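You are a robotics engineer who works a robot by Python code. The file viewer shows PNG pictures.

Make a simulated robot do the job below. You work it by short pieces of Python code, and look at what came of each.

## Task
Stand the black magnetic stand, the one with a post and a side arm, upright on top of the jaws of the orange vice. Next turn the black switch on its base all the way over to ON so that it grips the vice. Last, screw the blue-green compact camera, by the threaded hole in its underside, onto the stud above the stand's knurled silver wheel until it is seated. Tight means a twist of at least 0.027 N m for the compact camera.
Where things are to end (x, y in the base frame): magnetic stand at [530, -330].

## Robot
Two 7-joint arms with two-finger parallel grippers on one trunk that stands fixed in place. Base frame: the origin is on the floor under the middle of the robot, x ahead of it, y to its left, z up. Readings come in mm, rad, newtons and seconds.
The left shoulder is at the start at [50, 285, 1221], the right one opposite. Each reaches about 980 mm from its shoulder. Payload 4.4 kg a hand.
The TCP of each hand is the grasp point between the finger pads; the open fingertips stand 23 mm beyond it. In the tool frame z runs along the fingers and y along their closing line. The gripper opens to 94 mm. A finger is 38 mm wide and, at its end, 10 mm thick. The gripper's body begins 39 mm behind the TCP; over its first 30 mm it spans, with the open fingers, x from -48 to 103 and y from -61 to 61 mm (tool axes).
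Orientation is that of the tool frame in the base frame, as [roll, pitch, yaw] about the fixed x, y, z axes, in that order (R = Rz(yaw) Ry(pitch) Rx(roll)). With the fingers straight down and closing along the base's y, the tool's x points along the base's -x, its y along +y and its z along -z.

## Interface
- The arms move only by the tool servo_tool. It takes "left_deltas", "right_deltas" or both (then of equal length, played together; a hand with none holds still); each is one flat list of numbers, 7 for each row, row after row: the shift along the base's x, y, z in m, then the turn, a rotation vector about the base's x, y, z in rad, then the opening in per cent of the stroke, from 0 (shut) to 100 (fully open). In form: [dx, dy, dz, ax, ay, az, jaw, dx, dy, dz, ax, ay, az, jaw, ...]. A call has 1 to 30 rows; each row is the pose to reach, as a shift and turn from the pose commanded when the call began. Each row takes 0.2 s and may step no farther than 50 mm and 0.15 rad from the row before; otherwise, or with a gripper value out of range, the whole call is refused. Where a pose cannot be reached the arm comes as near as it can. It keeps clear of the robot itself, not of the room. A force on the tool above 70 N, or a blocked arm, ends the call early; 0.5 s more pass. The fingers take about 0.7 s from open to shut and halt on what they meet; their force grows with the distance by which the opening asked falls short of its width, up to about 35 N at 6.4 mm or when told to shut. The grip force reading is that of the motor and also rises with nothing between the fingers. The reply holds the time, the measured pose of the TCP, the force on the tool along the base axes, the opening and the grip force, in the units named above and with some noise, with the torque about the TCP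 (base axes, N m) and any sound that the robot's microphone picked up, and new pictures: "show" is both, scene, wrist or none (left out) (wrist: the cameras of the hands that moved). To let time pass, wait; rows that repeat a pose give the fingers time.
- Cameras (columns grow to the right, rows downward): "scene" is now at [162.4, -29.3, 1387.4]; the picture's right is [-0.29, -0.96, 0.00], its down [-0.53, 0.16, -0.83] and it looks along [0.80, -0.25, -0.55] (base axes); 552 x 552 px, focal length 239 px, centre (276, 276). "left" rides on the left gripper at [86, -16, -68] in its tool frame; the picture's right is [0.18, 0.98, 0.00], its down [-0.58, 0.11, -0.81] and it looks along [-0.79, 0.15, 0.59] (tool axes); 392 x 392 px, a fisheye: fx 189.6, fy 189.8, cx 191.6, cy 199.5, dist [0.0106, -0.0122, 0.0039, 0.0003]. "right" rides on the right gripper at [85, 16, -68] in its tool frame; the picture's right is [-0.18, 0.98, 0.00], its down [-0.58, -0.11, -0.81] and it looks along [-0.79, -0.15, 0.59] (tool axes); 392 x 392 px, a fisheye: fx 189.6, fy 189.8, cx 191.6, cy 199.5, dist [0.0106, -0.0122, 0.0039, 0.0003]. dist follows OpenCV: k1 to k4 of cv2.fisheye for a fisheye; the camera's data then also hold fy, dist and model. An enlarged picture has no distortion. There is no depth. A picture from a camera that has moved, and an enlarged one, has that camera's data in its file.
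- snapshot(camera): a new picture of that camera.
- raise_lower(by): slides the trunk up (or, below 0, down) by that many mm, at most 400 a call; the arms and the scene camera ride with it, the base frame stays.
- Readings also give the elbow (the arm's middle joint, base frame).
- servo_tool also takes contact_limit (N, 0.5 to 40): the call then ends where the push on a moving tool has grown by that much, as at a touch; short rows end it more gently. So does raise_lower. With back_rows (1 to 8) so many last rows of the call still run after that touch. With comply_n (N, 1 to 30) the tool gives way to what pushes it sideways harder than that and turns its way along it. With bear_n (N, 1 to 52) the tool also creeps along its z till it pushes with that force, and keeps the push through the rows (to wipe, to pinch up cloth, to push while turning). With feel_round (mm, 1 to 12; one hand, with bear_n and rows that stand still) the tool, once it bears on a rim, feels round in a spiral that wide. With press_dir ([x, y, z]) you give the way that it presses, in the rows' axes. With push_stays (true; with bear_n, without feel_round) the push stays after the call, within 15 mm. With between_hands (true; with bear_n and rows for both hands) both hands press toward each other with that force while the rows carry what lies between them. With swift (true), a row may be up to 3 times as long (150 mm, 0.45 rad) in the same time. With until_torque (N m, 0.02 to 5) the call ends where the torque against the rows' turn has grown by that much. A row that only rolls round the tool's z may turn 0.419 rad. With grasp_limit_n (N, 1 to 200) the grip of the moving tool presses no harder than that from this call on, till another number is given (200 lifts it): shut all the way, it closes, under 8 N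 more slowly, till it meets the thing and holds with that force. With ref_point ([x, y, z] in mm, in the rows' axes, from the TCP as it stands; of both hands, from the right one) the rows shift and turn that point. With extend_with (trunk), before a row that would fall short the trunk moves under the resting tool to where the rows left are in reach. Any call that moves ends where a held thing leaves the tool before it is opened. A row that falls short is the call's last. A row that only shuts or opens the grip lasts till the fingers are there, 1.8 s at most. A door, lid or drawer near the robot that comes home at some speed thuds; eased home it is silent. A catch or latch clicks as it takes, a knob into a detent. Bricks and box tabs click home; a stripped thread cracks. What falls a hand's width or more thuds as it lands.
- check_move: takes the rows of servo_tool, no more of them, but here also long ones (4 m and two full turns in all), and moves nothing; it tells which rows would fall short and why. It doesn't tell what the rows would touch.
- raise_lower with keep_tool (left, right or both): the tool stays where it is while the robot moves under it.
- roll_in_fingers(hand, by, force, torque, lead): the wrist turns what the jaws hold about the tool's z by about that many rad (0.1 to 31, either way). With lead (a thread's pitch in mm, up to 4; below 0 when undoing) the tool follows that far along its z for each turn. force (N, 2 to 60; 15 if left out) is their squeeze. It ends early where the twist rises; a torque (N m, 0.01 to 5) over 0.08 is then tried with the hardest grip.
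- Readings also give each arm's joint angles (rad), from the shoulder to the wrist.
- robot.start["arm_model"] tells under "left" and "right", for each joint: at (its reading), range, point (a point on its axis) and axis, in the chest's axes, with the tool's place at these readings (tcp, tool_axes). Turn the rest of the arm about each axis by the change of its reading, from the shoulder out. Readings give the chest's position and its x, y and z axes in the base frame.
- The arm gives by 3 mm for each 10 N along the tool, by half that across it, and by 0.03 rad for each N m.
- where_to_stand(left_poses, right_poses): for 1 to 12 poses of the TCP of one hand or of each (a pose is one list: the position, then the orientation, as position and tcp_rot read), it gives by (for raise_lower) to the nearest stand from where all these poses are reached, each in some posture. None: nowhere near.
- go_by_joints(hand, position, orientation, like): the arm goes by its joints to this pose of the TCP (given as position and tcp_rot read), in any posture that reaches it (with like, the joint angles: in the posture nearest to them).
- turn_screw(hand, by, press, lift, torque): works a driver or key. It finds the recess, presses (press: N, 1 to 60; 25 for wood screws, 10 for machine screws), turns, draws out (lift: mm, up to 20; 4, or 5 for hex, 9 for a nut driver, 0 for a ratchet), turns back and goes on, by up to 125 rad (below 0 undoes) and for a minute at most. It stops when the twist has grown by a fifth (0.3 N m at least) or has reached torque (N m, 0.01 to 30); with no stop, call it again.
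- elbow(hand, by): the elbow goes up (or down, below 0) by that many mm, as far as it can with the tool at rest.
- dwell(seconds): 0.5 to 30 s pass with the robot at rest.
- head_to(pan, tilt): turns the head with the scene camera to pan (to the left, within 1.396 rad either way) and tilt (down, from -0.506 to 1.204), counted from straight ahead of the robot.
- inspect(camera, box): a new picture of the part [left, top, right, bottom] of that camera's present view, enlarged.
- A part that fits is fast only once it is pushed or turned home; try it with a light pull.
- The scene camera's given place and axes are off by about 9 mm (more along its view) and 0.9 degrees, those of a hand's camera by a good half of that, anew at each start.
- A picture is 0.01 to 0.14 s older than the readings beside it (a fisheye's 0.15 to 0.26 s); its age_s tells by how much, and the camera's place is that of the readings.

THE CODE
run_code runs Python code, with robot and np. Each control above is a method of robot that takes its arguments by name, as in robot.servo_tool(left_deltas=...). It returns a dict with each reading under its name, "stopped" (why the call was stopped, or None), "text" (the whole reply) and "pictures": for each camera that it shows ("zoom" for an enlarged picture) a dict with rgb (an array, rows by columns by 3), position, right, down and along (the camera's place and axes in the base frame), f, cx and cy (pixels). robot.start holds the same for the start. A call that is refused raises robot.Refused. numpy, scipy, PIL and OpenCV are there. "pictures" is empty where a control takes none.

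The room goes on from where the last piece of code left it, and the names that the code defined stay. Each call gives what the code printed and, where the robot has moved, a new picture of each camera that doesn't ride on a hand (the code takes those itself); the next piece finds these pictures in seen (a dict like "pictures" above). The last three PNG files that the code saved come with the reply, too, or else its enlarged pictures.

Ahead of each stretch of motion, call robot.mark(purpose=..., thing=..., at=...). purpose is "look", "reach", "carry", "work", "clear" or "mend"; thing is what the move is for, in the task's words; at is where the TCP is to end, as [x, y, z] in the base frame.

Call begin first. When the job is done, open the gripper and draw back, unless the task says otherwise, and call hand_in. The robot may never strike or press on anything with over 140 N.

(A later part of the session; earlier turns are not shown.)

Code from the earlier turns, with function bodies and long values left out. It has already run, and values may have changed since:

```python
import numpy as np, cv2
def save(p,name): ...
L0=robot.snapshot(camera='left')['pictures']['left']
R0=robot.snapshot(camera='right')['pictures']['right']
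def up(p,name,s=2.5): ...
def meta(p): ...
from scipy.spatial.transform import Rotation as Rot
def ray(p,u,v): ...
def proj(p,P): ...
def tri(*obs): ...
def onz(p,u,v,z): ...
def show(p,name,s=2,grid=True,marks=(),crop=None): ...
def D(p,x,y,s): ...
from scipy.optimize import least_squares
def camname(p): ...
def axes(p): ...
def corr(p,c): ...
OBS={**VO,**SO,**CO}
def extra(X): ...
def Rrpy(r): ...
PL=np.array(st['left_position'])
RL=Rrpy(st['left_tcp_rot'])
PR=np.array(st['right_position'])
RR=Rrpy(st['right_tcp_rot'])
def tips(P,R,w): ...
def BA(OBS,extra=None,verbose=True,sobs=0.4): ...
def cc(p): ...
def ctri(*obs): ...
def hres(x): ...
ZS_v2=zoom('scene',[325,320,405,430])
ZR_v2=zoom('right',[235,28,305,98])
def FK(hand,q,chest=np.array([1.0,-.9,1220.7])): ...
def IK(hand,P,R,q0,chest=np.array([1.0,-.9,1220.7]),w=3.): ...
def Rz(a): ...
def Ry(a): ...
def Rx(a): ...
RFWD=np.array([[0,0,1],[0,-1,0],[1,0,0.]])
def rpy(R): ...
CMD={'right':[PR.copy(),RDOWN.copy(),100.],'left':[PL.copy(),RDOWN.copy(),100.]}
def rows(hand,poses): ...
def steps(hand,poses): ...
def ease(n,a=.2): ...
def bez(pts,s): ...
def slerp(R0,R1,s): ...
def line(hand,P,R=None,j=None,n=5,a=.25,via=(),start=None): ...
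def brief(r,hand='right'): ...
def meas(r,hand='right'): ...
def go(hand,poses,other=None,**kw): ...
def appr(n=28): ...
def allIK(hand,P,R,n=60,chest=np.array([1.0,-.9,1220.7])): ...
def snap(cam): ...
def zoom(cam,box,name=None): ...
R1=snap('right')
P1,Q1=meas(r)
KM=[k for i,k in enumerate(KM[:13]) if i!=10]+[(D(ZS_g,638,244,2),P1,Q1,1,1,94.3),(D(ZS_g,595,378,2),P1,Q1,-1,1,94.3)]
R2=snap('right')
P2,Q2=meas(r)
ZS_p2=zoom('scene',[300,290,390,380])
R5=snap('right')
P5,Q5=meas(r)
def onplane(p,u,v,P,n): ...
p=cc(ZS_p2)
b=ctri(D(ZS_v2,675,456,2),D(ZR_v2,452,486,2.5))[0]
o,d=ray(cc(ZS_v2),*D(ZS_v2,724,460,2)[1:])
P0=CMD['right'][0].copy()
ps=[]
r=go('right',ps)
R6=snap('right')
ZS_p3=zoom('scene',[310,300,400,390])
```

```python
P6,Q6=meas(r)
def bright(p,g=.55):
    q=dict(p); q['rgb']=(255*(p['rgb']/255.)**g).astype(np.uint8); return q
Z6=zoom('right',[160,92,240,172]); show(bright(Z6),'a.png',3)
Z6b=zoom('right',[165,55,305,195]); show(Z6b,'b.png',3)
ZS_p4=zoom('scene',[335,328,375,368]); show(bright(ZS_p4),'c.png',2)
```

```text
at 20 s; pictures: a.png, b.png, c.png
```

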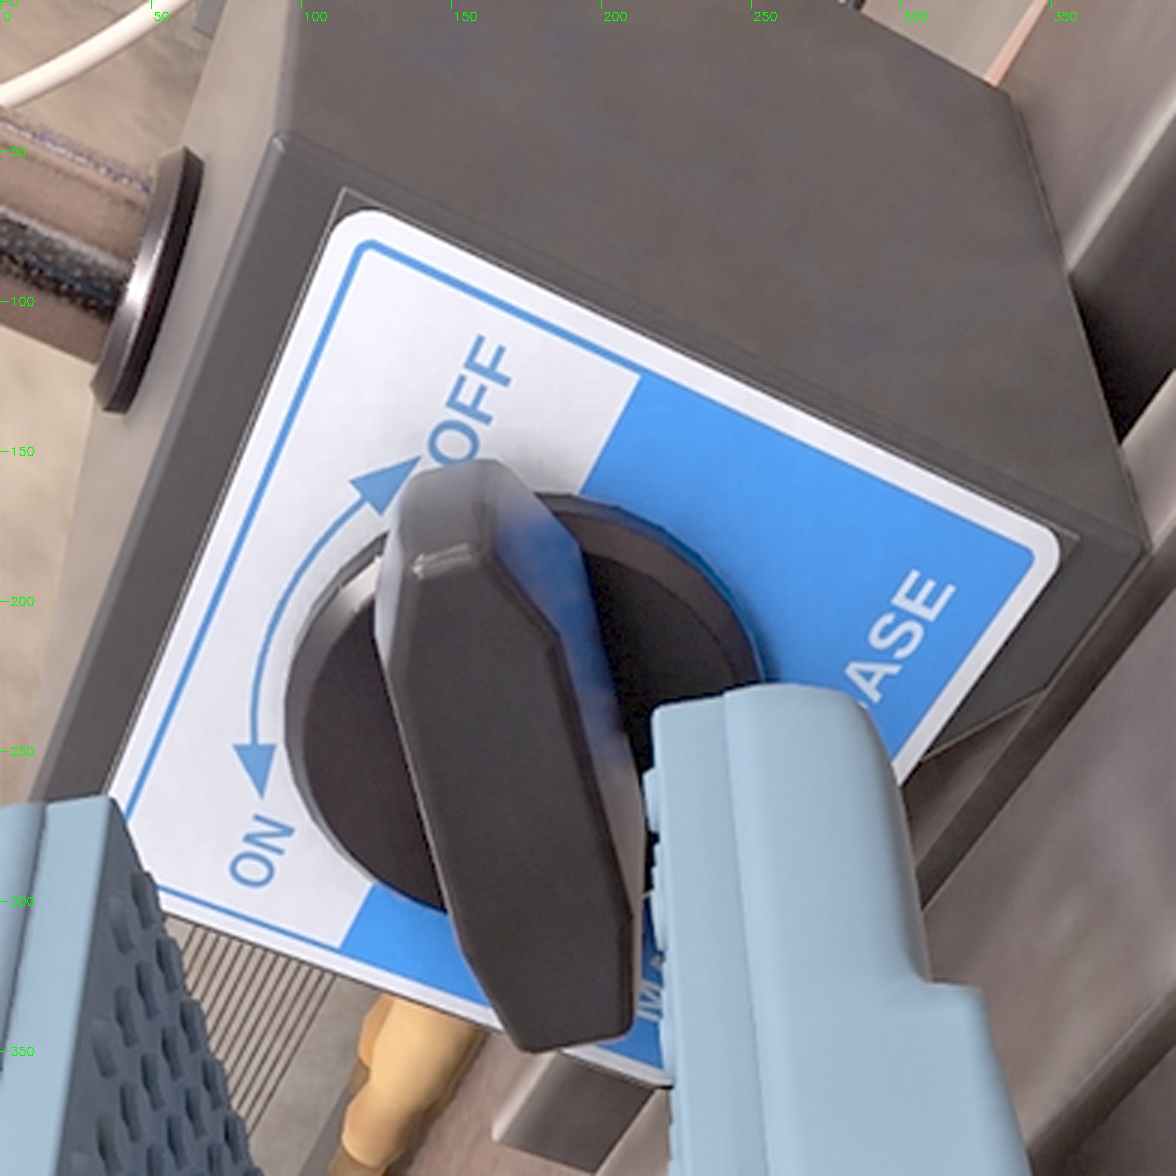

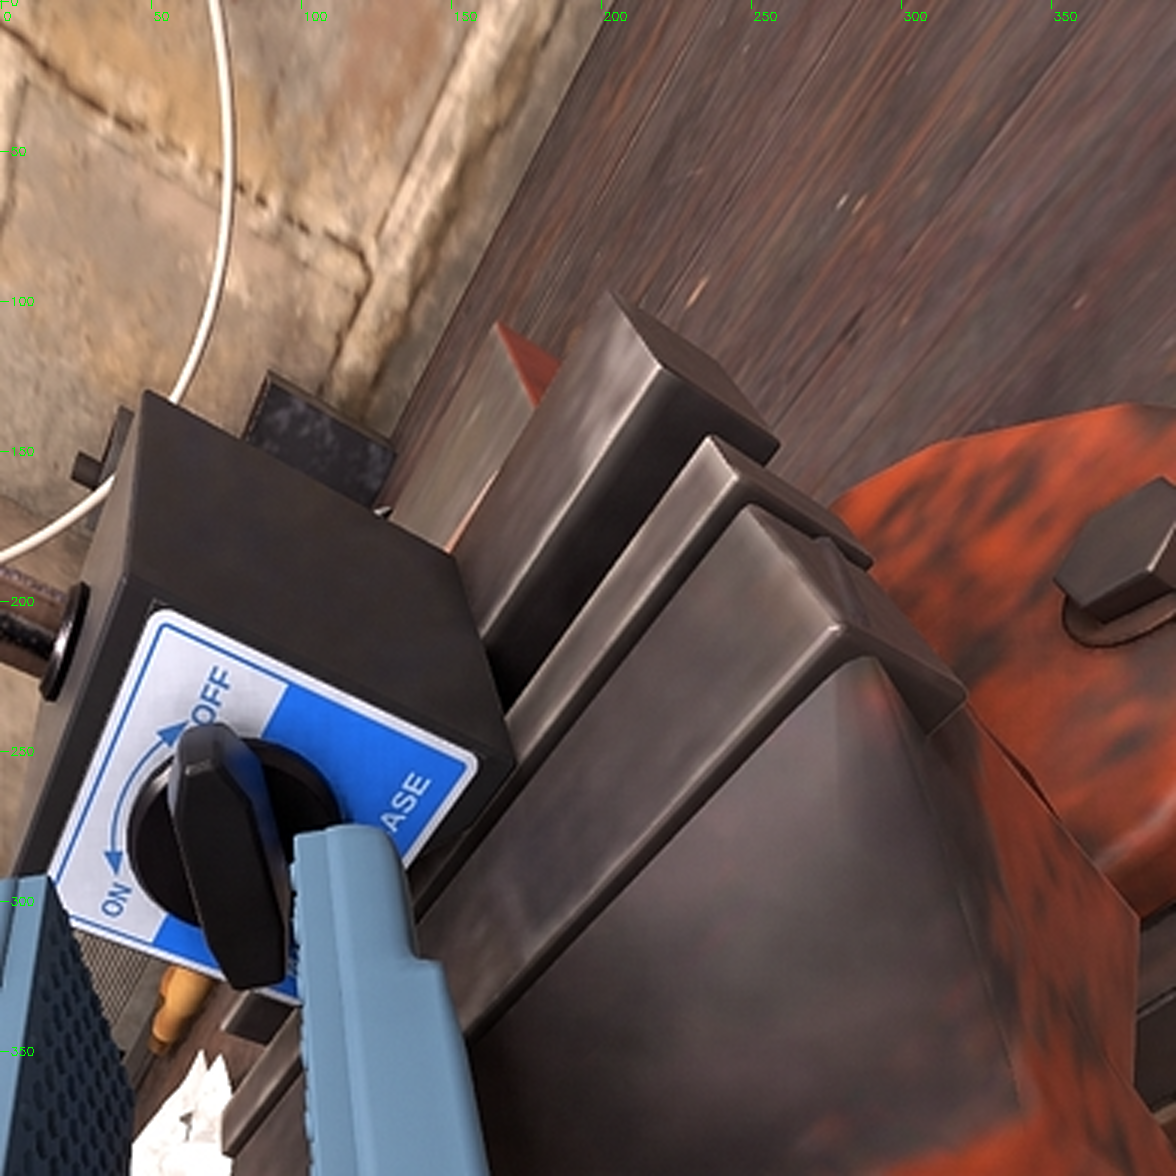

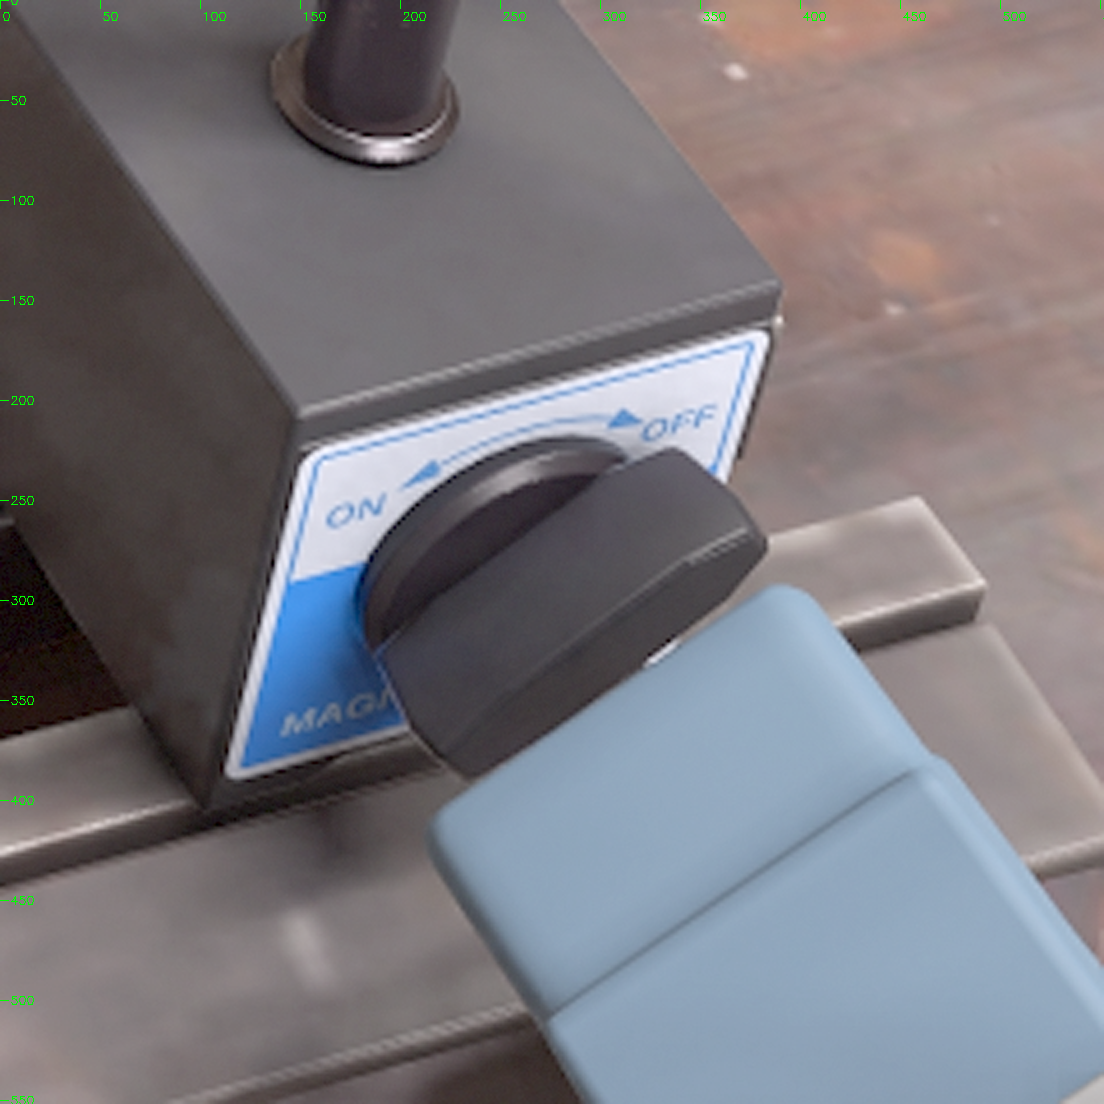

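```python
for k,(a,b) in {'s2 topFR':((779,285),(279,140)),'s2 offtip':((642,424),(421,456)),'s2 ontip':((399,490),(262,798)),'s2 blueL':((291,582),(343,947)),'s2 innerTR':((755,340),(366,243)),
  'k tipU':((751,529),(415,572)),'k tipL':((768,547),(482,547)),'k shU':((686,561),(390,680)),'k tailU':((447,763),(523,1050))}.items():
    OBS[k]=[D(ZS_p4,*a,2),D(Z6,*b,3)]
for k,b in {'rearjaw FR':(660,368),'plate RR':(711,437),'plate FR':(739,476),'body FR':(838,626)}.items(): OBS[k]=OBS[k][:3]+[D(Z6b,*b,3)]
for k,b in {'rearjaw FL':(135,619),'plate RL':(187,705),'plate FL':(213,748),'plate RR':(713,565),'plate FR':(743,604),'body FL':(273,867),'body FR':(808,714)}.items(): OBS[k]=OBS[k]+[D(ZS_p3,*b,2)]
KM+=[(D(Z6,108,797,3),P6,Q6,1,-1,24.5),(D(Z6,655,708,3),P6,Q6,1,1,24.5)]
CAL,X=BA(OBS,extra,sobs=.5)
```

```text
cost 228.50093101127314 494 g [-0.63  0.57 -0.23]
scene [-6.4 -7.3 14.4] [-0.0042 -0.0074 -0.0028]
left [-1.1  1.6 22. ] [ 0.0029  0.0013 -0.003 ]
right [ 1.2  1.5 -2. ] [-0.0138 -0.0014 -0.0018]
rearjaw FL [ 540.  -258.6  992.5] [0.6, 0.1, 0.5, 0.4]
rearjaw FR [ 540.1 -386.2  991.8] [0.7, 0.3, 0.2, 0.7]
rearjaw RL [ 569.4 -258.8  993. ] [0.2, 0.2, 0.4]
plate RL [ 516.7 -258.8  993.2] [0.4, 0.2, 0.4, 0.1]
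plate RR [ 517.4 -386.3  991.6] [0.5, 0.5, 0.3, 0.8, 0.4]
plate FL [ 505.9 -259.   992.4] [0.2, 0.1, 0.4, 0.6]
plate FR [ 506.5 -386.4  991.4] [0.5, 0.5, 0.1, 0.5, 0.5]
body FL [ 480.2 -260.4  987.6] [0.3, 0.1, 0.1, 0.5]
body FR [ 480.7 -385.   987.1] [0.5, 0.5, 0.4, 0.2, 0.5]
top FL [ 754.4 -507.9  912.6] [0.0, 0.2, 0.3]
top FR [ 750.  -556.7  912.8] [0.3, 0.4, 0.4]
top RL [ 813.3 -512.7  913. ] [0.2, 0.3, 0.2]
bot FL [ 753.6 -507.4  859.4] [0.3, 0.4, 0.1]
bot FR [ 749.8 -556.9  858.9] [0.1, 0.4, 0.3]
post foot [ 780.7 -534.8  915.4] [0.2, 0.3, 0.2]
label TL [ 753.2 -508.6  909.1] [0.1, 0.1]
label TR [ 749.2 -555.8  908.7] [0.3, 0.3]
label BL [ 752.5 -508.4  864.2] [0.4, 0.4]
stain1 [ 837.5 -488.2  858.3] [0.1, 0.3, 0.2]
stain2 [ 812.7 -636.3  858.5] [0.0, 0.0]
stain3 [ 966.3 -645.3  858.4] [0.2, 0.6, 0.7]
post top [ 780.5 -534.9 1091.4] [0.5, 0.5]
stud foot [ 795.9 -659.  1096.7] [0.1, 0.1]
arm end [ 747.7 -673.4 1065.5] [0.8, 0.8]
dot [ 768.2 -577.7 1045.4] [0.4, 0.2, 0.4]
rec [603.8 148.  922.3] [0.3, 0.4, 0.3, 0.5]
onoff [613.5 114.2 922. ] [0.2, 0.5, 0.6, 0.3]
photo [619.3  91.  922. ] [0.8, 0.3, 1.1, 0.3]
scr TL [585.9 150.4 907.9] [0.2, 0.0, 0.9, 0.7]
scr TR [599.6 102.5 907.6] [0.4, 0.2, 1.0, 0.6]
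scr BL [586.2 150.5 871. ] [0.3, 0.1, 0.4, 0.2]
scr BR [599.1 102.4 871.9] [0.5, 0.1, 0.8, 0.4]
dial [603.4  87.6 885.4] [0.3, 0.3, 0.2, 0.7]
lug [624.5  71.6 912. ] [0.3, 0.5, 0.6, 0.4]
card [568.9 147.2 861.1] [0.3, 0.4, 0.2]
top RR [ 811.5 -562.6  911. ] [0.3, 0.3]
s2 topFR [ 505.8 -350.4 1046.6] [0.1, 0.1]
s2 offtip [ 504.6 -338.4 1033.4] [0.1, 0.1]
s2 ontip [ 504.  -313.2 1033.7] [0.0, 0.0]
s2 blueL [ 504.  -304.  1024.4] [0.1, 0.1]
s2 innerTR [ 504.5 -348.3 1041. ] [0.2, 0.2]
k tipU [ 490.5 -340.1 1034.4] [0.2, 0.2]
k tipL [ 490.5 -342.6 1031.6] [0.1, 0.1]
k shU [ 490.2 -333.7 1033.1] [0.1, 0.1]
k tailU [ 489.1 -312.8 1014.9] [0.2, 0.2]
[1.5, 1.8, 2.3, 2.2, 0.3, 0.5, 0.1, 0.1, 2.5, 1.3, 0.9, 1.0, 0.2, 0.6, 2.1, 3.0]
at 20 s; pictures: none, as the robot has not moved
```

```python
STN=[]
def station(p):
    n=camname(p)
    for i,(m,pos,al) in enumerate(STN):
        if m==n and np.linalg.norm(pos-p['position'])<(2.5 if n!='scene' else 30) and np.linalg.norm(al-p['along'])<.01: return i
    STN.append((n,np.array(p['position']),np.array(p['along']))); return len(STN)-1
def hand_station(hand,P,R):
    c=P+R@(np.array([85,16,-68.]) if hand=='right' else np.array([86,-16,-68.]))
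    best=min([(np.linalg.norm(pos-c),i) for i,(m,pos,al) in enumerate(STN) if m==hand]); assert best[0]<4,best
    return best[1]
CN=['scene','left','right']
def BA2(OBS,KM,extra=None,verbose=True,spos=1.2,srot=.003,sf=.004):
    names=list(OBS); X0=np.array([X[k] if k in X else ctri(*OBS[k])[0] for k in names])
    ob=[(i,p,u,v) for i,k in enumerate(names) for p,u,v in OBS[k]]+[(-1,*m[0]) for m in KM]
    idx=np.array([o[0] for o in ob]); ci=np.array([CN.index(camname(o[1])) for o in ob]); si=np.array([station(o[1]) for o in ob])
    A=np.array([axes(o[1]) for o in ob]); O=np.array([o[1]['position'] for o in ob],float)
    dl=np.array([np.linalg.solve(axes(o[1]),ray(o[1],o[2],o[3])[1]) for o in ob]); dl/=np.linalg.norm(dl,axis=1)[:,None]
    th=np.arccos(dl[:,2]); ph=np.arctan2(dl[:,1],dl[:,0])
    kh=np.array([hand_station('left' if m[1] is PL else 'right',m[1],m[2]) for m in KM])
    KP=np.array([m[1] for m in KM]);KR=np.array([m[2] for m in KM]);Ks=np.array([m[3:6] for m in KM],float)
    ns=len(STN); SP=np.array([s[1] for s in STN]); nk=len(KM)
    sig=np.array([[5,5,12,.009,.009,.009],[3,3,10,.006,.006,.006],[3,3,10,.006,.006,.006]])
    ssig=np.array([[.5,.5,.5,.001,.001,.001] if s[0]=='scene' else [spos]*3+[srot]*3 for s in STN])
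    def un(x): return x[:18].reshape(3,6),x[18:21],x[21:24],x[24:24+6*ns].reshape(ns,6),x[24+6*ns:].reshape(-1,3)
    def geo(x):
        C,g,F,S,Xp=un(x)
        t2=np.where(ci==0,np.arctan(np.tan(th)*(1+F[ci])),th*(1+F[ci]))
        d=np.c_[np.sin(t2)*np.cos(ph),np.sin(t2)*np.sin(ph),np.cos(t2)]
        d=np.einsum('nij,nj->ni',A,Rot.from_rotvec(C[ci,3:]).apply(d)); d=Rot.from_rotvec(S[si,3:]).apply(d); d/=np.linalg.norm(d,axis=1)[:,None]
        o=O+np.einsum('nij,nj->ni',A,C[ci,:3]); o=SP[si]+Rot.from_rotvec(S[si,3:]).apply(o-SP[si])+S[si,:3]
        Q=KP+np.einsum('nij,nj->ni',KR,np.c_[Ks[:,0]*(19+g[0]),Ks[:,1]*(Ks[:,2]/2+g[1]),np.full(nk,23+g[2])])
        Q=SP[kh]+Rot.from_rotvec(S[kh,3:]).apply(Q-SP[kh])+S[kh,:3]
        T=np.r_[Xp[idx[:-nk]],Q]
        return np.cross(T-o,d),np.linalg.norm(T-o,axis=1)
    dist0=geo(np.r_[np.zeros(24+6*ns),X0.ravel()])[1]; so=.2+.0004*dist0; so[-nk:]+=.15
    def res(x):
        C,g,F,S,Xp=un(x); e,_=geo(x)
        r=[(e/so[:,None]).ravel(),(C/sig).ravel(),(g-[0,.5,0])/.7,F/sf,(S/ssig).ravel()]
        if extra: r.append(np.array(extra(dict(zip(names,Xp)))))
        return np.concatenate(r)
    xs=np.r_[[1,1,1,.002,.002,.002]*3,1,1,1,[.002]*3,[1,1,1,.002,.002,.002]*ns,np.ones(X0.size)]
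    s=least_squares(res,np.r_[np.zeros(24+6*ns),X0.ravel()],x_scale=xs)
    C,g,F,S,Xp=un(s.x); e=np.linalg.norm(geo(s.x)[0],axis=1)
    if verbose:
        print('cost',round(s.cost,1),len(s.fun),'g',g.round(2),'F',F.round(4))
        for n,c in zip(CN,C): print(n,c[:3].round(1),c[3:].round(4))
        for t,c in zip(STN,S): print('st',t[0],t[1].round(0),c[:3].round(1),c[3:].round(4))
        print('km',e[-nk:].round(1)); print('worst',[(names[idx[i]],camname(ob[i][1]),round(e[i],1)) for i in np.argsort(-e[:-nk]/so[:-nk])[:6]])
    return dict(zip(CN,C)),dict(zip(names,Xp)),S,F
def tool_true(hand,P,R):
    i=hand_station(hand,P,R); Rr=Rot.from_rotvec(SS[i,3:]).as_matrix()
    return STN[i][1]+Rr@(P-STN[i][1])+SS[i,:3],Rr@R
def as_read(hand,P,R,W):
    Pt,Rt=tool_true(hand,P,R); return P+R@(Rt.T@(np.array(W)-Pt))
CAL,X,SS,FF=BA2(OBS,KM,extra)
for k in X:
    if k[:2] in('s2','k ') or k[:4] in ('rear','plat','body'): print(k,X[k].round(1),as_read('right',P6,Q6,X[k]).round(1))
```

```text
cost 139.7 539 g [-0.46  0.9  -0.04] F [ 0.0004  0.0012 -0.0019]
scene [-5.7 -8.5 15.7] [-0.0058 -0.0061 -0.0025]
left [-0.8  1.4 21.7] [ 0.0013 -0.0017 -0.003 ]
right [ 1.1  2.  -3.4] [-0.0101  0.0015 -0.002 ]
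st scene [ 162.  -29. 1387.] [ 0.2 -0.1 -0.1] [ 0.0001 -0.0001  0.0002]
st right [ 337. -482. 1360.] [ 0.4 -0.7 -0.5] [-0.0012 -0.0015 -0.0035]
st left [ 422.  -82. 1331.] [ 0.2  0.1 -0.3] [-0.0017 -0.0001  0.0002]
st scene [ 162.  -29. 1507.] [-0.1  0.1  0.1] [-0.0001  0.0002 -0.0001]
st right [ 381. -405. 1062.] [-0.5  0.6  1.5] [-0.0016 -0.0031  0.001 ]
st right [ 621. -536. 1058.] [-0.2 -0.4 -0.7] [0.0013 0.0014 0.0032]
st right [ 464. -342. 1204.] [-0.3  0.3 -0.3] [0.0006 0.0009 0.0003]
km [1.5 1.6 1.9 1.7 0.3 0.4 0.1 0.  0.4 0.2 0.7 0.7 1.  0.7 2.4 3. ]
worst [('scr BR', 'right', np.float64(1.2)), ('photo', 'right', np.float64(0.9)), ('scr TR', 'right', np.float64(0.8)), ('onoff', 'right', np.float64(0.8)), ('body FR', 'right', np.float64(0.6)), ('photo', 'scene', np.float64(0.7))]
rearjaw FL [ 539.5 -259.6  993.2] [ 540.  -260.2  991.4]
rearjaw FR [ 539.4 -386.9  992.9] [ 539.7 -387.5  990.9]
rearjaw RL [ 568.9 -259.9  993.9] [ 569.4 -260.5  992. ]
plate RL [ 516.3 -259.8  993.9] [ 516.8 -260.4  992.2]
plate RR [ 516.6 -387.   992.9] [ 516.9 -387.6  991. ]
plate FL [ 505.5 -260.   993.1] [ 506.  -260.6  991.4]
plate FR [ 505.7 -387.   992.8] [ 506.  -387.6  990.9]
body FL [ 479.8 -261.3  988.3] [ 480.2 -261.9  986.7]
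body FR [ 479.9 -385.6  988.5] [ 480.2 -386.1  986.7]
s2 topFR [ 504.3 -350.7 1048.6] [ 504.9 -351.4 1046.8]
s2 offtip [ 503.2 -338.8 1035.4] [ 503.7 -339.4 1033.6]
s2 ontip [ 502.7 -313.6 1035.5] [ 503.2 -314.3 1033.8]
s2 blueL [ 502.7 -304.5 1026.2] [ 503.2 -305.1 1024.4]
s2 innerTR [ 503.1 -348.5 1042.9] [ 503.6 -349.1 1041.1]
k tipU [ 489.2 -340.4 1036.3] [ 489.7 -341.  1034.5]
k tipL [ 489.2 -343.  1033.5] [ 489.7 -343.6 1031.8]
k shU [ 488.8 -334.  1034.9] [ 489.4 -334.6 1033.2]
k tailU [ 487.9 -313.2 1016.8] [ 488.4 -313.8 1015.1]
at 20 s; pictures: none, as the robot has not moved
```

```python
for nm,pic,P,Q in [('0',R0,PR,RR),('1',R1,P1,Q1),('2',R2,P2,Q2),('5',R5,P5,Q5),('6',R6,P6,Q6),('6z',Z6,P6,Q6)]:
    print(nm,(Q.T@(pic['position']-P)).round(1),(Q.T@axes(pic)).T.round(4).ravel())
print((RL.T@(L0['position']-PL)).round(1))
# residual vectors of the finger marks in the tool frame
for (p,u,v),P,R,sx,sy,w in KM:
    if camname(p)=='right':
        o,d=ray(cc(p),u,v); Qm=P+R@np.array([sx*18.5,sy*(w/2+.8),23]); e=(o+d*((Qm-o)@d))-Qm; print(sx,sy,w,(R.T@e).round(1))
rr=robot.snapshot(camera='right'); print(rr['text'][:600]); print(meta(rr['pictures']['right']))
```

```text
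0 [ 84.3  13.8 -68.2] [-0.1854  0.9826  0.0033 -0.5823 -0.1072 -0.806  -0.7916 -0.1513  0.5921]
1 [ 86.2  16.4 -68. ] [-1.846e-01  9.828e-01  7.000e-04 -5.815e-01 -1.088e-01 -8.063e-01
 -7.923e-01 -1.492e-01  5.917e-01]
2 [ 84.6  14.5 -68. ] [-0.1833  0.983  -0.0025 -0.5796 -0.1102 -0.8075 -0.794  -0.1465  0.59  ]
5 [ 85.2  16.5 -68.3] [-1.838e-01  9.830e-01 -3.000e-04 -5.806e-01 -1.088e-01 -8.069e-01
 -7.931e-01 -1.481e-01  5.908e-01]
6 [ 84.6  18.2 -68.6] [-1.847e-01  9.829e-01 -6.000e-04 -5.828e-01 -1.100e-01 -8.051e-01
 -7.914e-01 -1.482e-01  5.930e-01]
6z [ 84.6  18.2 -68.6] [-1.847e-01  9.829e-01 -6.000e-04 -5.828e-01 -1.100e-01 -8.051e-01
 -7.914e-01 -1.482e-01  5.930e-01]
[ 85.1 -15.7 -68.9]
1 -1 94.3 [ 0.2 -1.4 -0.8]
-1 -1 94.3 [ 0.  -1.5 -1. ]
1 1 94.3 [-0.2 -1.7  0.4]
-1 1 94.3 [ 0.2 -1.4  0.7]
1 -1 24.5 [-0.4  2.2  0.4]
1 1 24.5 [-0.1  3.1  0.1]
taken
{'position': array([ 381.2, -404.7, 1062. ]), 'right': array([-0.0016, -0.4135, -0.9106]), 'down': array([-0.8064,  0.539 , -0.2433]), 'along': array([ 0.5913,  0.7338, -0.3344]), 'f': 189.6, 'cx': 191.6, 'cy': 199.5, 'fy': 189.8, 'dist': array([ 0.0106, -0.0122,  0.0039,  0.0003]), 'model': 'fisheye', 'age_s': 0.188}
at 20 s; pictures: none, as the robot has not moved
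```

```python
MA={'right':Rot.from_matrix(np.array([Q.T@axes(pic) for pic,Q in [(R0,RR),(R1,Q1),(R2,Q2),(R5,Q5),(R6,Q6)]])).mean().as_matrix()}
M=np.diag([1,-1,1.]); MA['left']=M@MA['right']@np.diag([-1,1,1.])
MP={'right':np.array([85.2,15.9,-68.2]),'left':np.array([85.5,-15.9,-68.2])}
print(MA['right'].T.round(4),MA['left'].T.round(4))
def tcp_of(pic):
    n=camname(pic); R=Rot.from_matrix(axes(pic)@MA[n].T).as_matrix(); return pic['position']-R@MP[n],R
for nm,pic in [('0',R0),('1',R1),('2',R2),('5',R5),('6',R6),('L',L0)]: print(nm,tcp_of(pic)[0].round(1))
oldPL=PL; rep={id(PR):tcp_of(R0),id(P1):tcp_of(R1),id(P6):tcp_of(R6),id(PL):tcp_of(L0)}
KM=[(m[0],*rep[id(m[1])],*m[3:]) for m in KM]; PL=rep[id(oldPL)][0]
P6,Q6=tcp_of(R6)
CAL,X,SS,FF=BA2(OBS,KM,extra,spos=.8,srot=.002)
for k in X:
    if k[:2] in('s2','k ') or k[:4] in ('rear','plat','body'): print(k,X[k].round(1),as_read('right',P6,Q6,X[k]).round(1))
print(P6,Rot.from_matrix(RFWD.T@Q6).as_rotvec(degrees=True))
```

```text
[[-1.843e-01  9.829e-01  1.000e-04]
 [-5.814e-01 -1.090e-01 -8.063e-01]
 [-7.925e-01 -1.487e-01  5.915e-01]] [[ 1.843e-01  9.829e-01 -1.000e-04]
 [-5.814e-01  1.090e-01 -8.063e-01]
 [-7.925e-01  1.487e-01  5.915e-01]]
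0 [ 422.3 -498.4 1291.4]
1 [ 690.7 -525.5  972.9]
2 [ 778.4 -535.1  968.5]
5 [ 534.5 -326.1 1102.2]
6 [ 449.4 -325.9 1026. ]
L [ 507.6  -65.5 1262.9]
cost 57.6 539 g [-0.34  1.01  0.15] F [ 0.0006  0.0012 -0.0009]
scene [-6.1 -9.  15.1] [-0.0061 -0.006  -0.0025]
left [-0.5  2.5 21.6] [ 0.0023 -0.0016 -0.0033]
right [ 1.   2.3 -2.8] [-0.0102 -0.002  -0.002 ]
st scene [ 162.  -29. 1387.] [ 0.2 -0.1 -0.1] [ 0.0001 -0.0001  0.0001]
st right [ 337. -482. 1360.] [ 0.3 -0.2 -0.1] [ 0.001  -0.0013 -0.0007]
st left [ 422.  -82. 1331.] [-0.   0.  -0.4] [-0.001   0.0004  0.0002]
st scene [ 162.  -29. 1507.] [-0.1  0.1  0.2] [-0.0001  0.0001 -0.0001]
st right [ 381. -405. 1062.] [-0.1  0.3  1.4] [-0.001  -0.0023  0.0007]
st right [ 621. -536. 1058.] [-0.3 -0.2 -0.8] [0.0001 0.0002 0.0006]
st right [ 464. -342. 1204.] [-0.1 -0.  -0.3] [-0.0006  0.0005 -0.0002]
km [0.3 0.4 0.2 0.8 0.2 0.3 0.1 0.2 0.4 0.2 0.5 0.6 0.4 0.5 0.4 0.1]
worst [('scr BR', 'right', np.float64(1.1)), ('photo', 'right', np.float64(0.9)), ('scr TR', 'right', np.float64(0.9)), ('post top', 'scene', np.float64(0.9)), ('photo', 'scene', np.float64(0.7)), ('onoff', 'right', np.float64(0.8))]
rearjaw FL [ 539.3 -259.2  993.8] [ 539.4 -259.5  992.1]
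rearjaw FR [ 539.2 -386.5  993.4] [ 539.2 -386.8  991.6]
rearjaw RL [ 568.7 -259.4  994.4] [ 568.8 -259.8  992.7]
plate RL [ 516.1 -259.4  994.5] [ 516.2 -259.7  992.9]
plate RR [ 516.4 -386.6  993.4] [ 516.4 -386.9  991.7]
plate FL [ 505.3 -259.6  993.7] [ 505.4 -259.9  992.1]
plate FR [ 505.5 -386.6  993.3] [ 505.5 -386.9  991.6]
body FL [ 479.6 -260.9  988.9] [ 479.6 -261.2  987.4]
body FR [ 479.7 -385.2  989.1] [ 479.7 -385.5  987.4]
s2 topFR [ 504.4 -350.5 1048.8] [ 504.5 -350.9 1047.1]
s2 offtip [ 503.3 -338.6 1035.7] [ 503.4 -339.  1034. ]
s2 ontip [ 502.8 -313.5 1035.9] [ 502.9 -313.8 1034.3]
s2 blueL [ 502.8 -304.3 1026.6] [ 502.9 -304.7 1025. ]
s2 innerTR [ 503.2 -348.3 1043.1] [ 503.3 -348.7 1041.4]
k tipU [ 489.2 -340.2 1036.6] [ 489.3 -340.6 1034.9]
k tipL [ 489.3 -342.8 1033.8] [ 489.4 -343.2 1032.2]
k shU [ 488.9 -333.9 1035.2] [ 489.  -334.2 1033.6]
k tailU [ 488.1 -313.1 1017.2] [ 488.1 -313.4 1015.6]
[ 449.38507969 -325.85689471 1025.9770954 ] [-0.07515787 -0.07174648 54.95197331]
at 20 s; pictures: none, as the robot has not moved
```

```python
def cs(p):
    q=cc(p); i=station(p)
    if i<len(SS):
        Rr=Rot.from_rotvec(SS[i,3:]).as_matrix(); q['position']=STN[i][1]+Rr@(q['position']-STN[i][1])+SS[i,:3]
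        for k in('right','down','along'): q[k]=Rr@q[k]
    return q
nrm=Rz(1.0)@np.array([1,0,0.]); p=cs(Z6)
Pf=np.mean([X[k] for k in('k tipU','k tipL','k shU','k tailU')],0)
out={k:as_read('right',P6,Q6,onplane(*D(p,*uv,3),Pf,nrm)) for k,uv in {'tipU':(415,572),'tipL':(482,547),'shU':(390,680),'shL':(560,640),'tsU':(462,960),'tsL':(632,915),'tailU':(523,1050),'tailL':(630,1036)}.items()}
for k in out: print(k,out[k].round(1))
cU=out['shU']-out['tsU']; cL=out['shL']-out['tsL']
print('slant',np.degrees(np.arctan2(-cU[1],cU[2])),np.degrees(np.arctan2(-cL[1],cL[2])),'width',np.linalg.norm(out['shU']-out['shL']),'mid',np.mean([out[k] for k in out],0))
Pl=np.mean([X[k] for k in('s2 offtip','s2 ontip','s2 blueL','s2 innerTR')],0)
circ=np.array([as_read('right',P6,Q6,onplane(*D(p,*uv,3),Pl-[.3,0,0],nrm)) for uv in [(388,533),(318,600),(287,690),(297,780),(345,858),(575,493),(660,525),(725,585),(764,670)]])
s=least_squares(lambda c:np.hypot(circ[:,1]-c[0],circ[:,2]-c[1])-c[2],[-326,1020,14]); print('disc',s.x.round(2),s.fun.round(2))
for k,uv in {'botFR':(1147,548),'topFR':(279,140),'inner BR':(1033,556),'inner TR':(366,243),'blueR':(641,374)}.items(): print(k,as_read('right',P6,Q6,onplane(*D(p,*uv,3),Pl+[.7*(k[:3]in('bot','top')),0,0],nrm)).round(1))
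```

```text
tipU [ 489.1 -340.7 1035. ]
tipL [ 489.2 -343.4 1032.4]
shU [ 489.  -334.3 1033.7]
shL [ 489.1 -340.3 1026.3]
tsU [ 488.7 -318.2 1022.1]
tsL [ 488.8 -325.6 1014.2]
tailU [ 488.6 -313.2 1015.6]
tailL [ 488.7 -317.  1009.9]
slant 54.23007128287682 50.632969750703396 width 9.505027006979837 mid [ 488.89173543 -329.0928279  1023.62849913]
disc [-326.02 1021.35   15.13] [ 0.03 -0.04 -0.25 -0.12  0.3   0.26  0.09 -0.15 -0.12]
botFR [ 504.1 -351.2  992.8]
topFR [ 504.2 -351.2 1047.3]
inner BR [ 503.4 -348.3  999. ]
inner TR [ 503.5 -348.6 1041.4]
blueR [ 503.4 -348.4 1025. ]
at 20 s; pictures: none, as the robot has not moved
```

```python
Pk=np.array([476.6,-326.8,1022.0]); Rk=lambda a: Rz(1.0)@RFWD@Rz(a)
ps=line('right',Pk,Rk(53),23,n=5,a=.3,via=([458,-326.8,1022],))
r=go('right',ps,contact_limit=6)
if not r['stopped']:
    r=go('right',[(Pk,Rk(53),0)]*3)
R7=snap('right'); print(tcp_of(R7)[0])
Z7=zoom('right',[145,105,245,205]); show(bright(Z7),'a.png',2.5)
ZS_p5=zoom('scene',[325,318,385,378]); show(bright(ZS_p5,.7),'b.png',2)
```

```text
t 21.8 stopped None
   right_position [477.1, -325.4, 1022.1]
   right_tcp_rot [-1.576, -0.643, -1.553]
   right_ft_force [-0.3, 0.6, 0.0]
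   right_wrist_torque [0.01, -0.04, 0.05]
   right_grip_width 21.7
   right_grip_force 0.2
   right_joint angles [0.073, 1.038, -0.84, 2.178, -1.012, -0.955, -0.403]
   right_elbow [78.5, -638.6, 1118.1]
   right joints allow a turn about the tool's z of [5.76, -2.793]
t 22.9 stopped None
   left_mean force [-0.03, -0.14, 0.04]
   right_position [476.2, -326.6, 1022.7]
   right_tcp_rot [-1.565, -0.646, -1.557]
   right_ft_force [-1.8, 1.7, 2.9]
   right_mean force [-1.58, 1.76, 2.09]
   right_wrist_torque [0.0, -0.03, -0.03]
   right_grip_width 12.4
   right_grip_force 35.2
   right_joint angles [0.073, 1.037, -0.84, 2.176, -1.023, -0.955, -0.398]
   right_elbow [79.0, -636.8, 1114.7]
   right joints allow a turn about the tool's z of [5.76, -2.793]
[ 474.88619747 -325.90688932 1022.4358912 ]
at 23 s; pictures: scene, a.png, b.png
```

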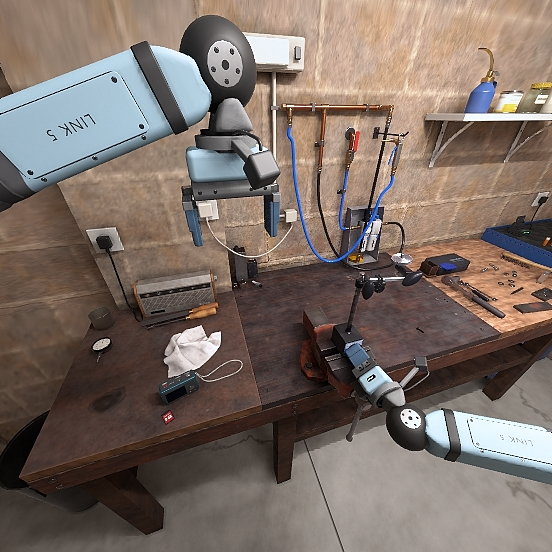

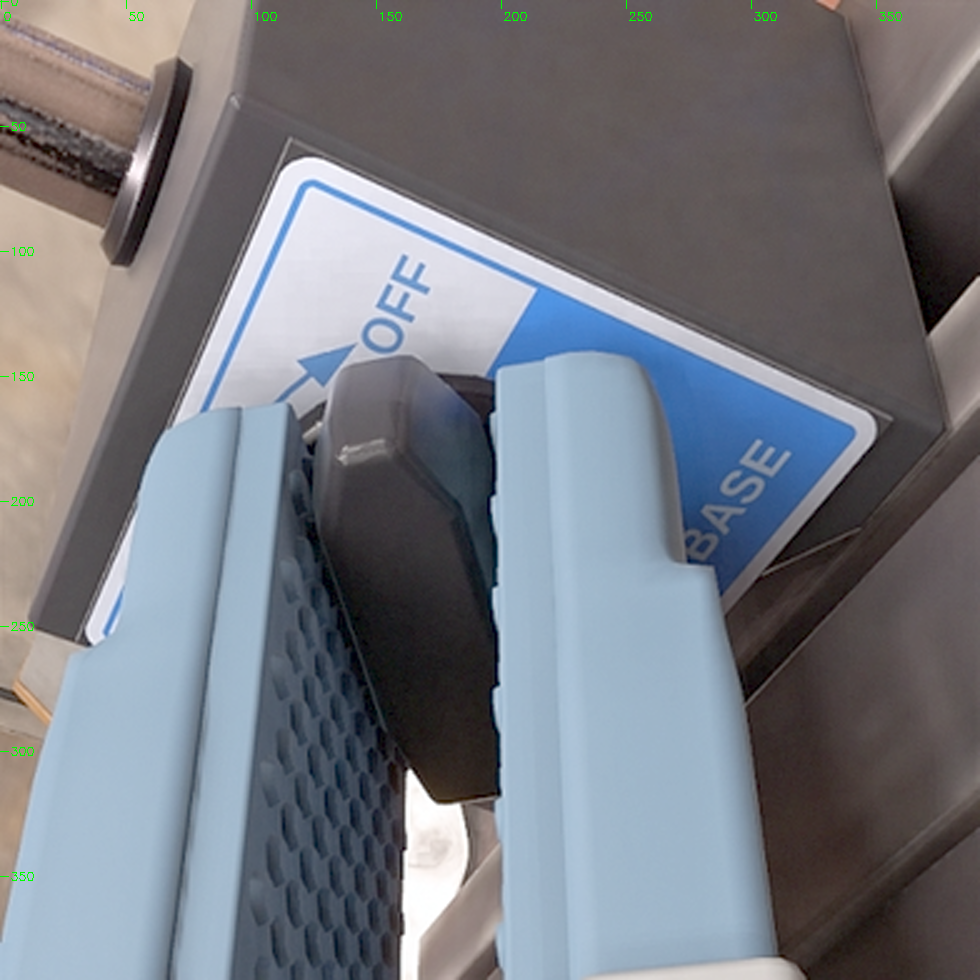

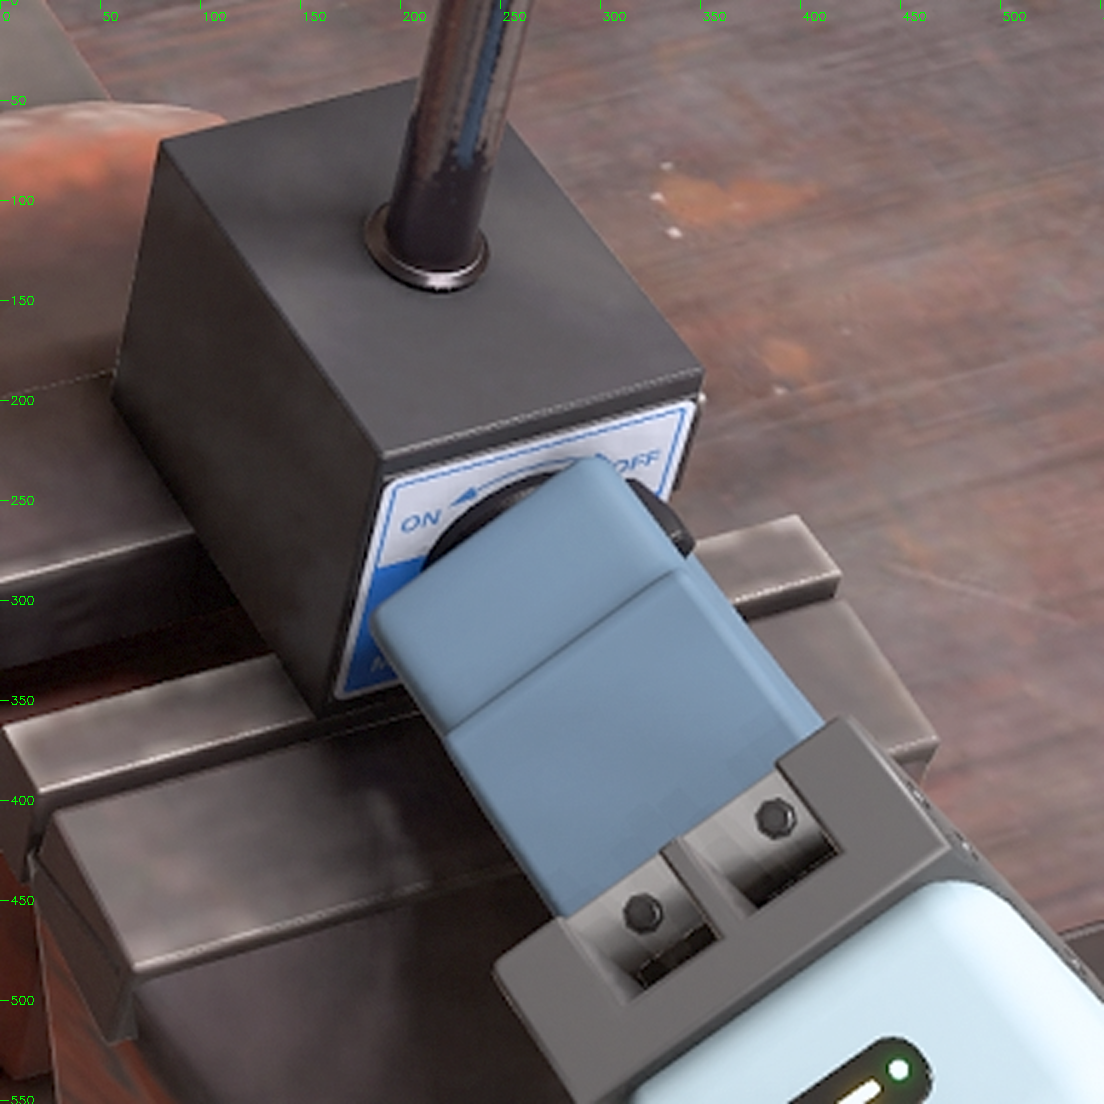

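```python
robot.mark(purpose='work',thing='black switch on the stand base',at=[477,-327,1022])
ps=[(Pk,Rk(a),0) for a in (50,45,39,33,27,21,15,10)]
r=go('right',ps,until_torque=0.4)
def roll(r): return np.degrees(Rot.from_matrix(Rk(0).T@meas(r)[1]).as_rotvec()).round(1)
print(roll(r))
Z8=zoom('right',[130,90,260,220]); show(bright(Z8),'a.png',2.5)
ZS_p6=zoom('scene',[325,318,385,378]); show(bright(ZS_p6,.7),'b.png',2)
```

```text
t 24.9 stopped None
   right_position [474.9, -326.6, 1022.6]
   right_tcp_rot [-1.544, -1.4, -1.581]
   right_ft_force [-1.1, -3.0, 3.8]
   right_wrist_torque [0.06, -0.04, 0.03]
   right_grip_width 12.4
   right_grip_force 34.8
   right_joint angles [0.176, 1.077, -0.967, 2.175, -1.016, -1.014, -1.11]
   right_elbow [97.6, -645.7, 1131.4]
   right joints allow a turn about the tool's z of [6.283, -1.92]
[-0.   0.3  9.8]
at 25 s; pictures: scene, a.png, b.png
```

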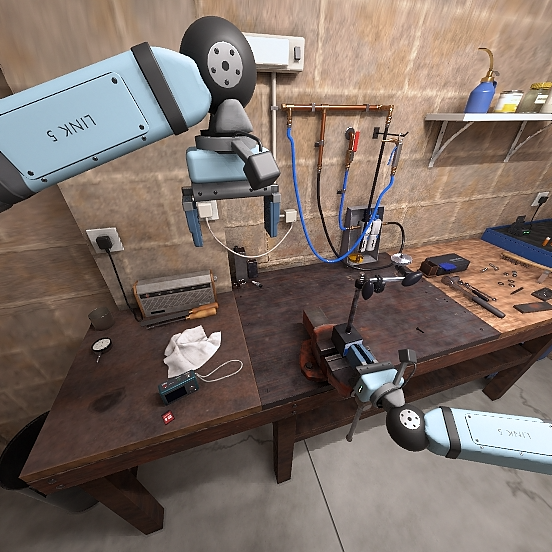

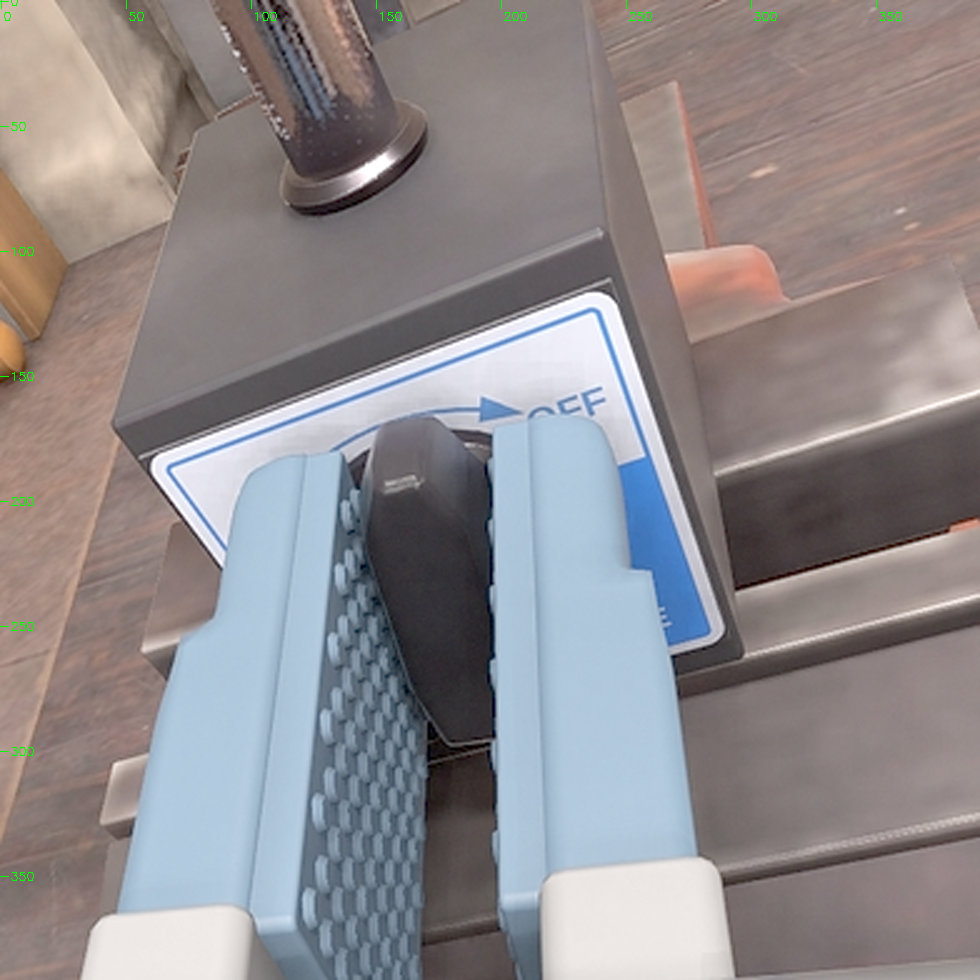

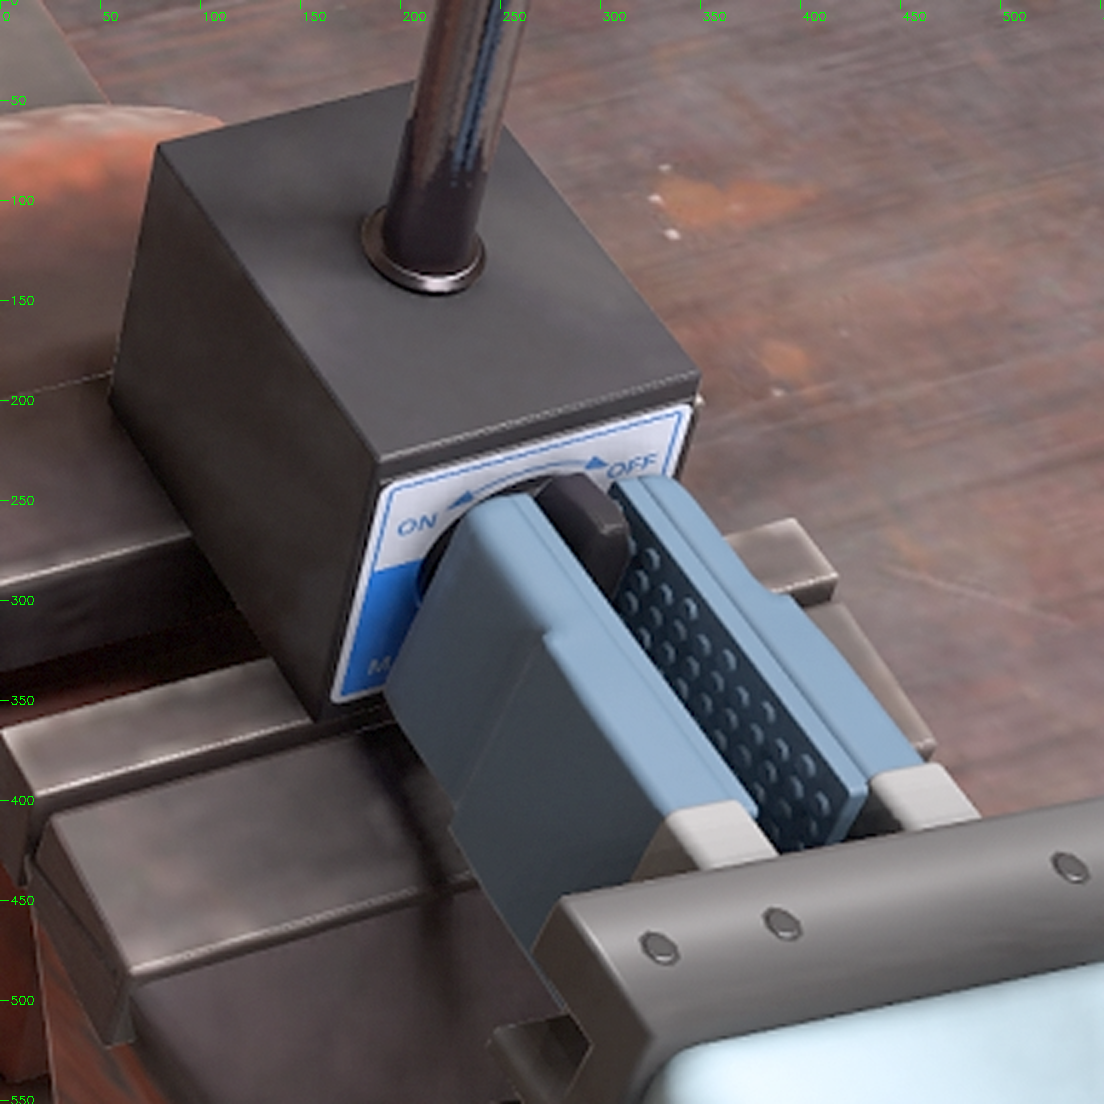

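```python
ang=[6,-1,-8,-15,-22,-29,-35,-40,-44,-47]+[-47-2.0*i for i in range(1,15)]
ps=[(Pk+[0,-.4*min(1,i/6),0],Rk(a),0) for i,a in enumerate(ang)]
r=go('right',ps,until_torque=0.25)
print(roll(r))
Z9=zoom('right',[120,80,270,230]); show(bright(Z9),'a.png',2.5)
ZS_p7=zoom('scene',[325,318,385,378]); show(bright(ZS_p7,.7),'b.png',2)
```

```text
t 28.3 stopped stopped in row 15 (right hand): the torque grew by the amount asked; the commanded pose is now the measured one
   right_position [476.7, -328.0, 1022.8]
   right_tcp_rot [1.564, -0.63, 1.585]
   right_ft_force [0.3, -0.1, 0.1]
   right_wrist_torque [0.14, -0.1, 0.05]
   right_grip_width 12.4
   right_grip_force 35.4
   right_joint angles [0.312, 1.117, -1.127, 2.18, -1.0, -1.082, -2.178]
   right_elbow [120.7, -653.1, 1150.3]
   right joints allow a turn about the tool's z of [6.283, -0.873]
   heard click
   stopped in row 15 (right hand) the torque grew by the amount asked; the commanded pose is now the measured one
[ -0.5   0.1 -53.9]
at 28 s; pictures: scene, a.png, b.png
```

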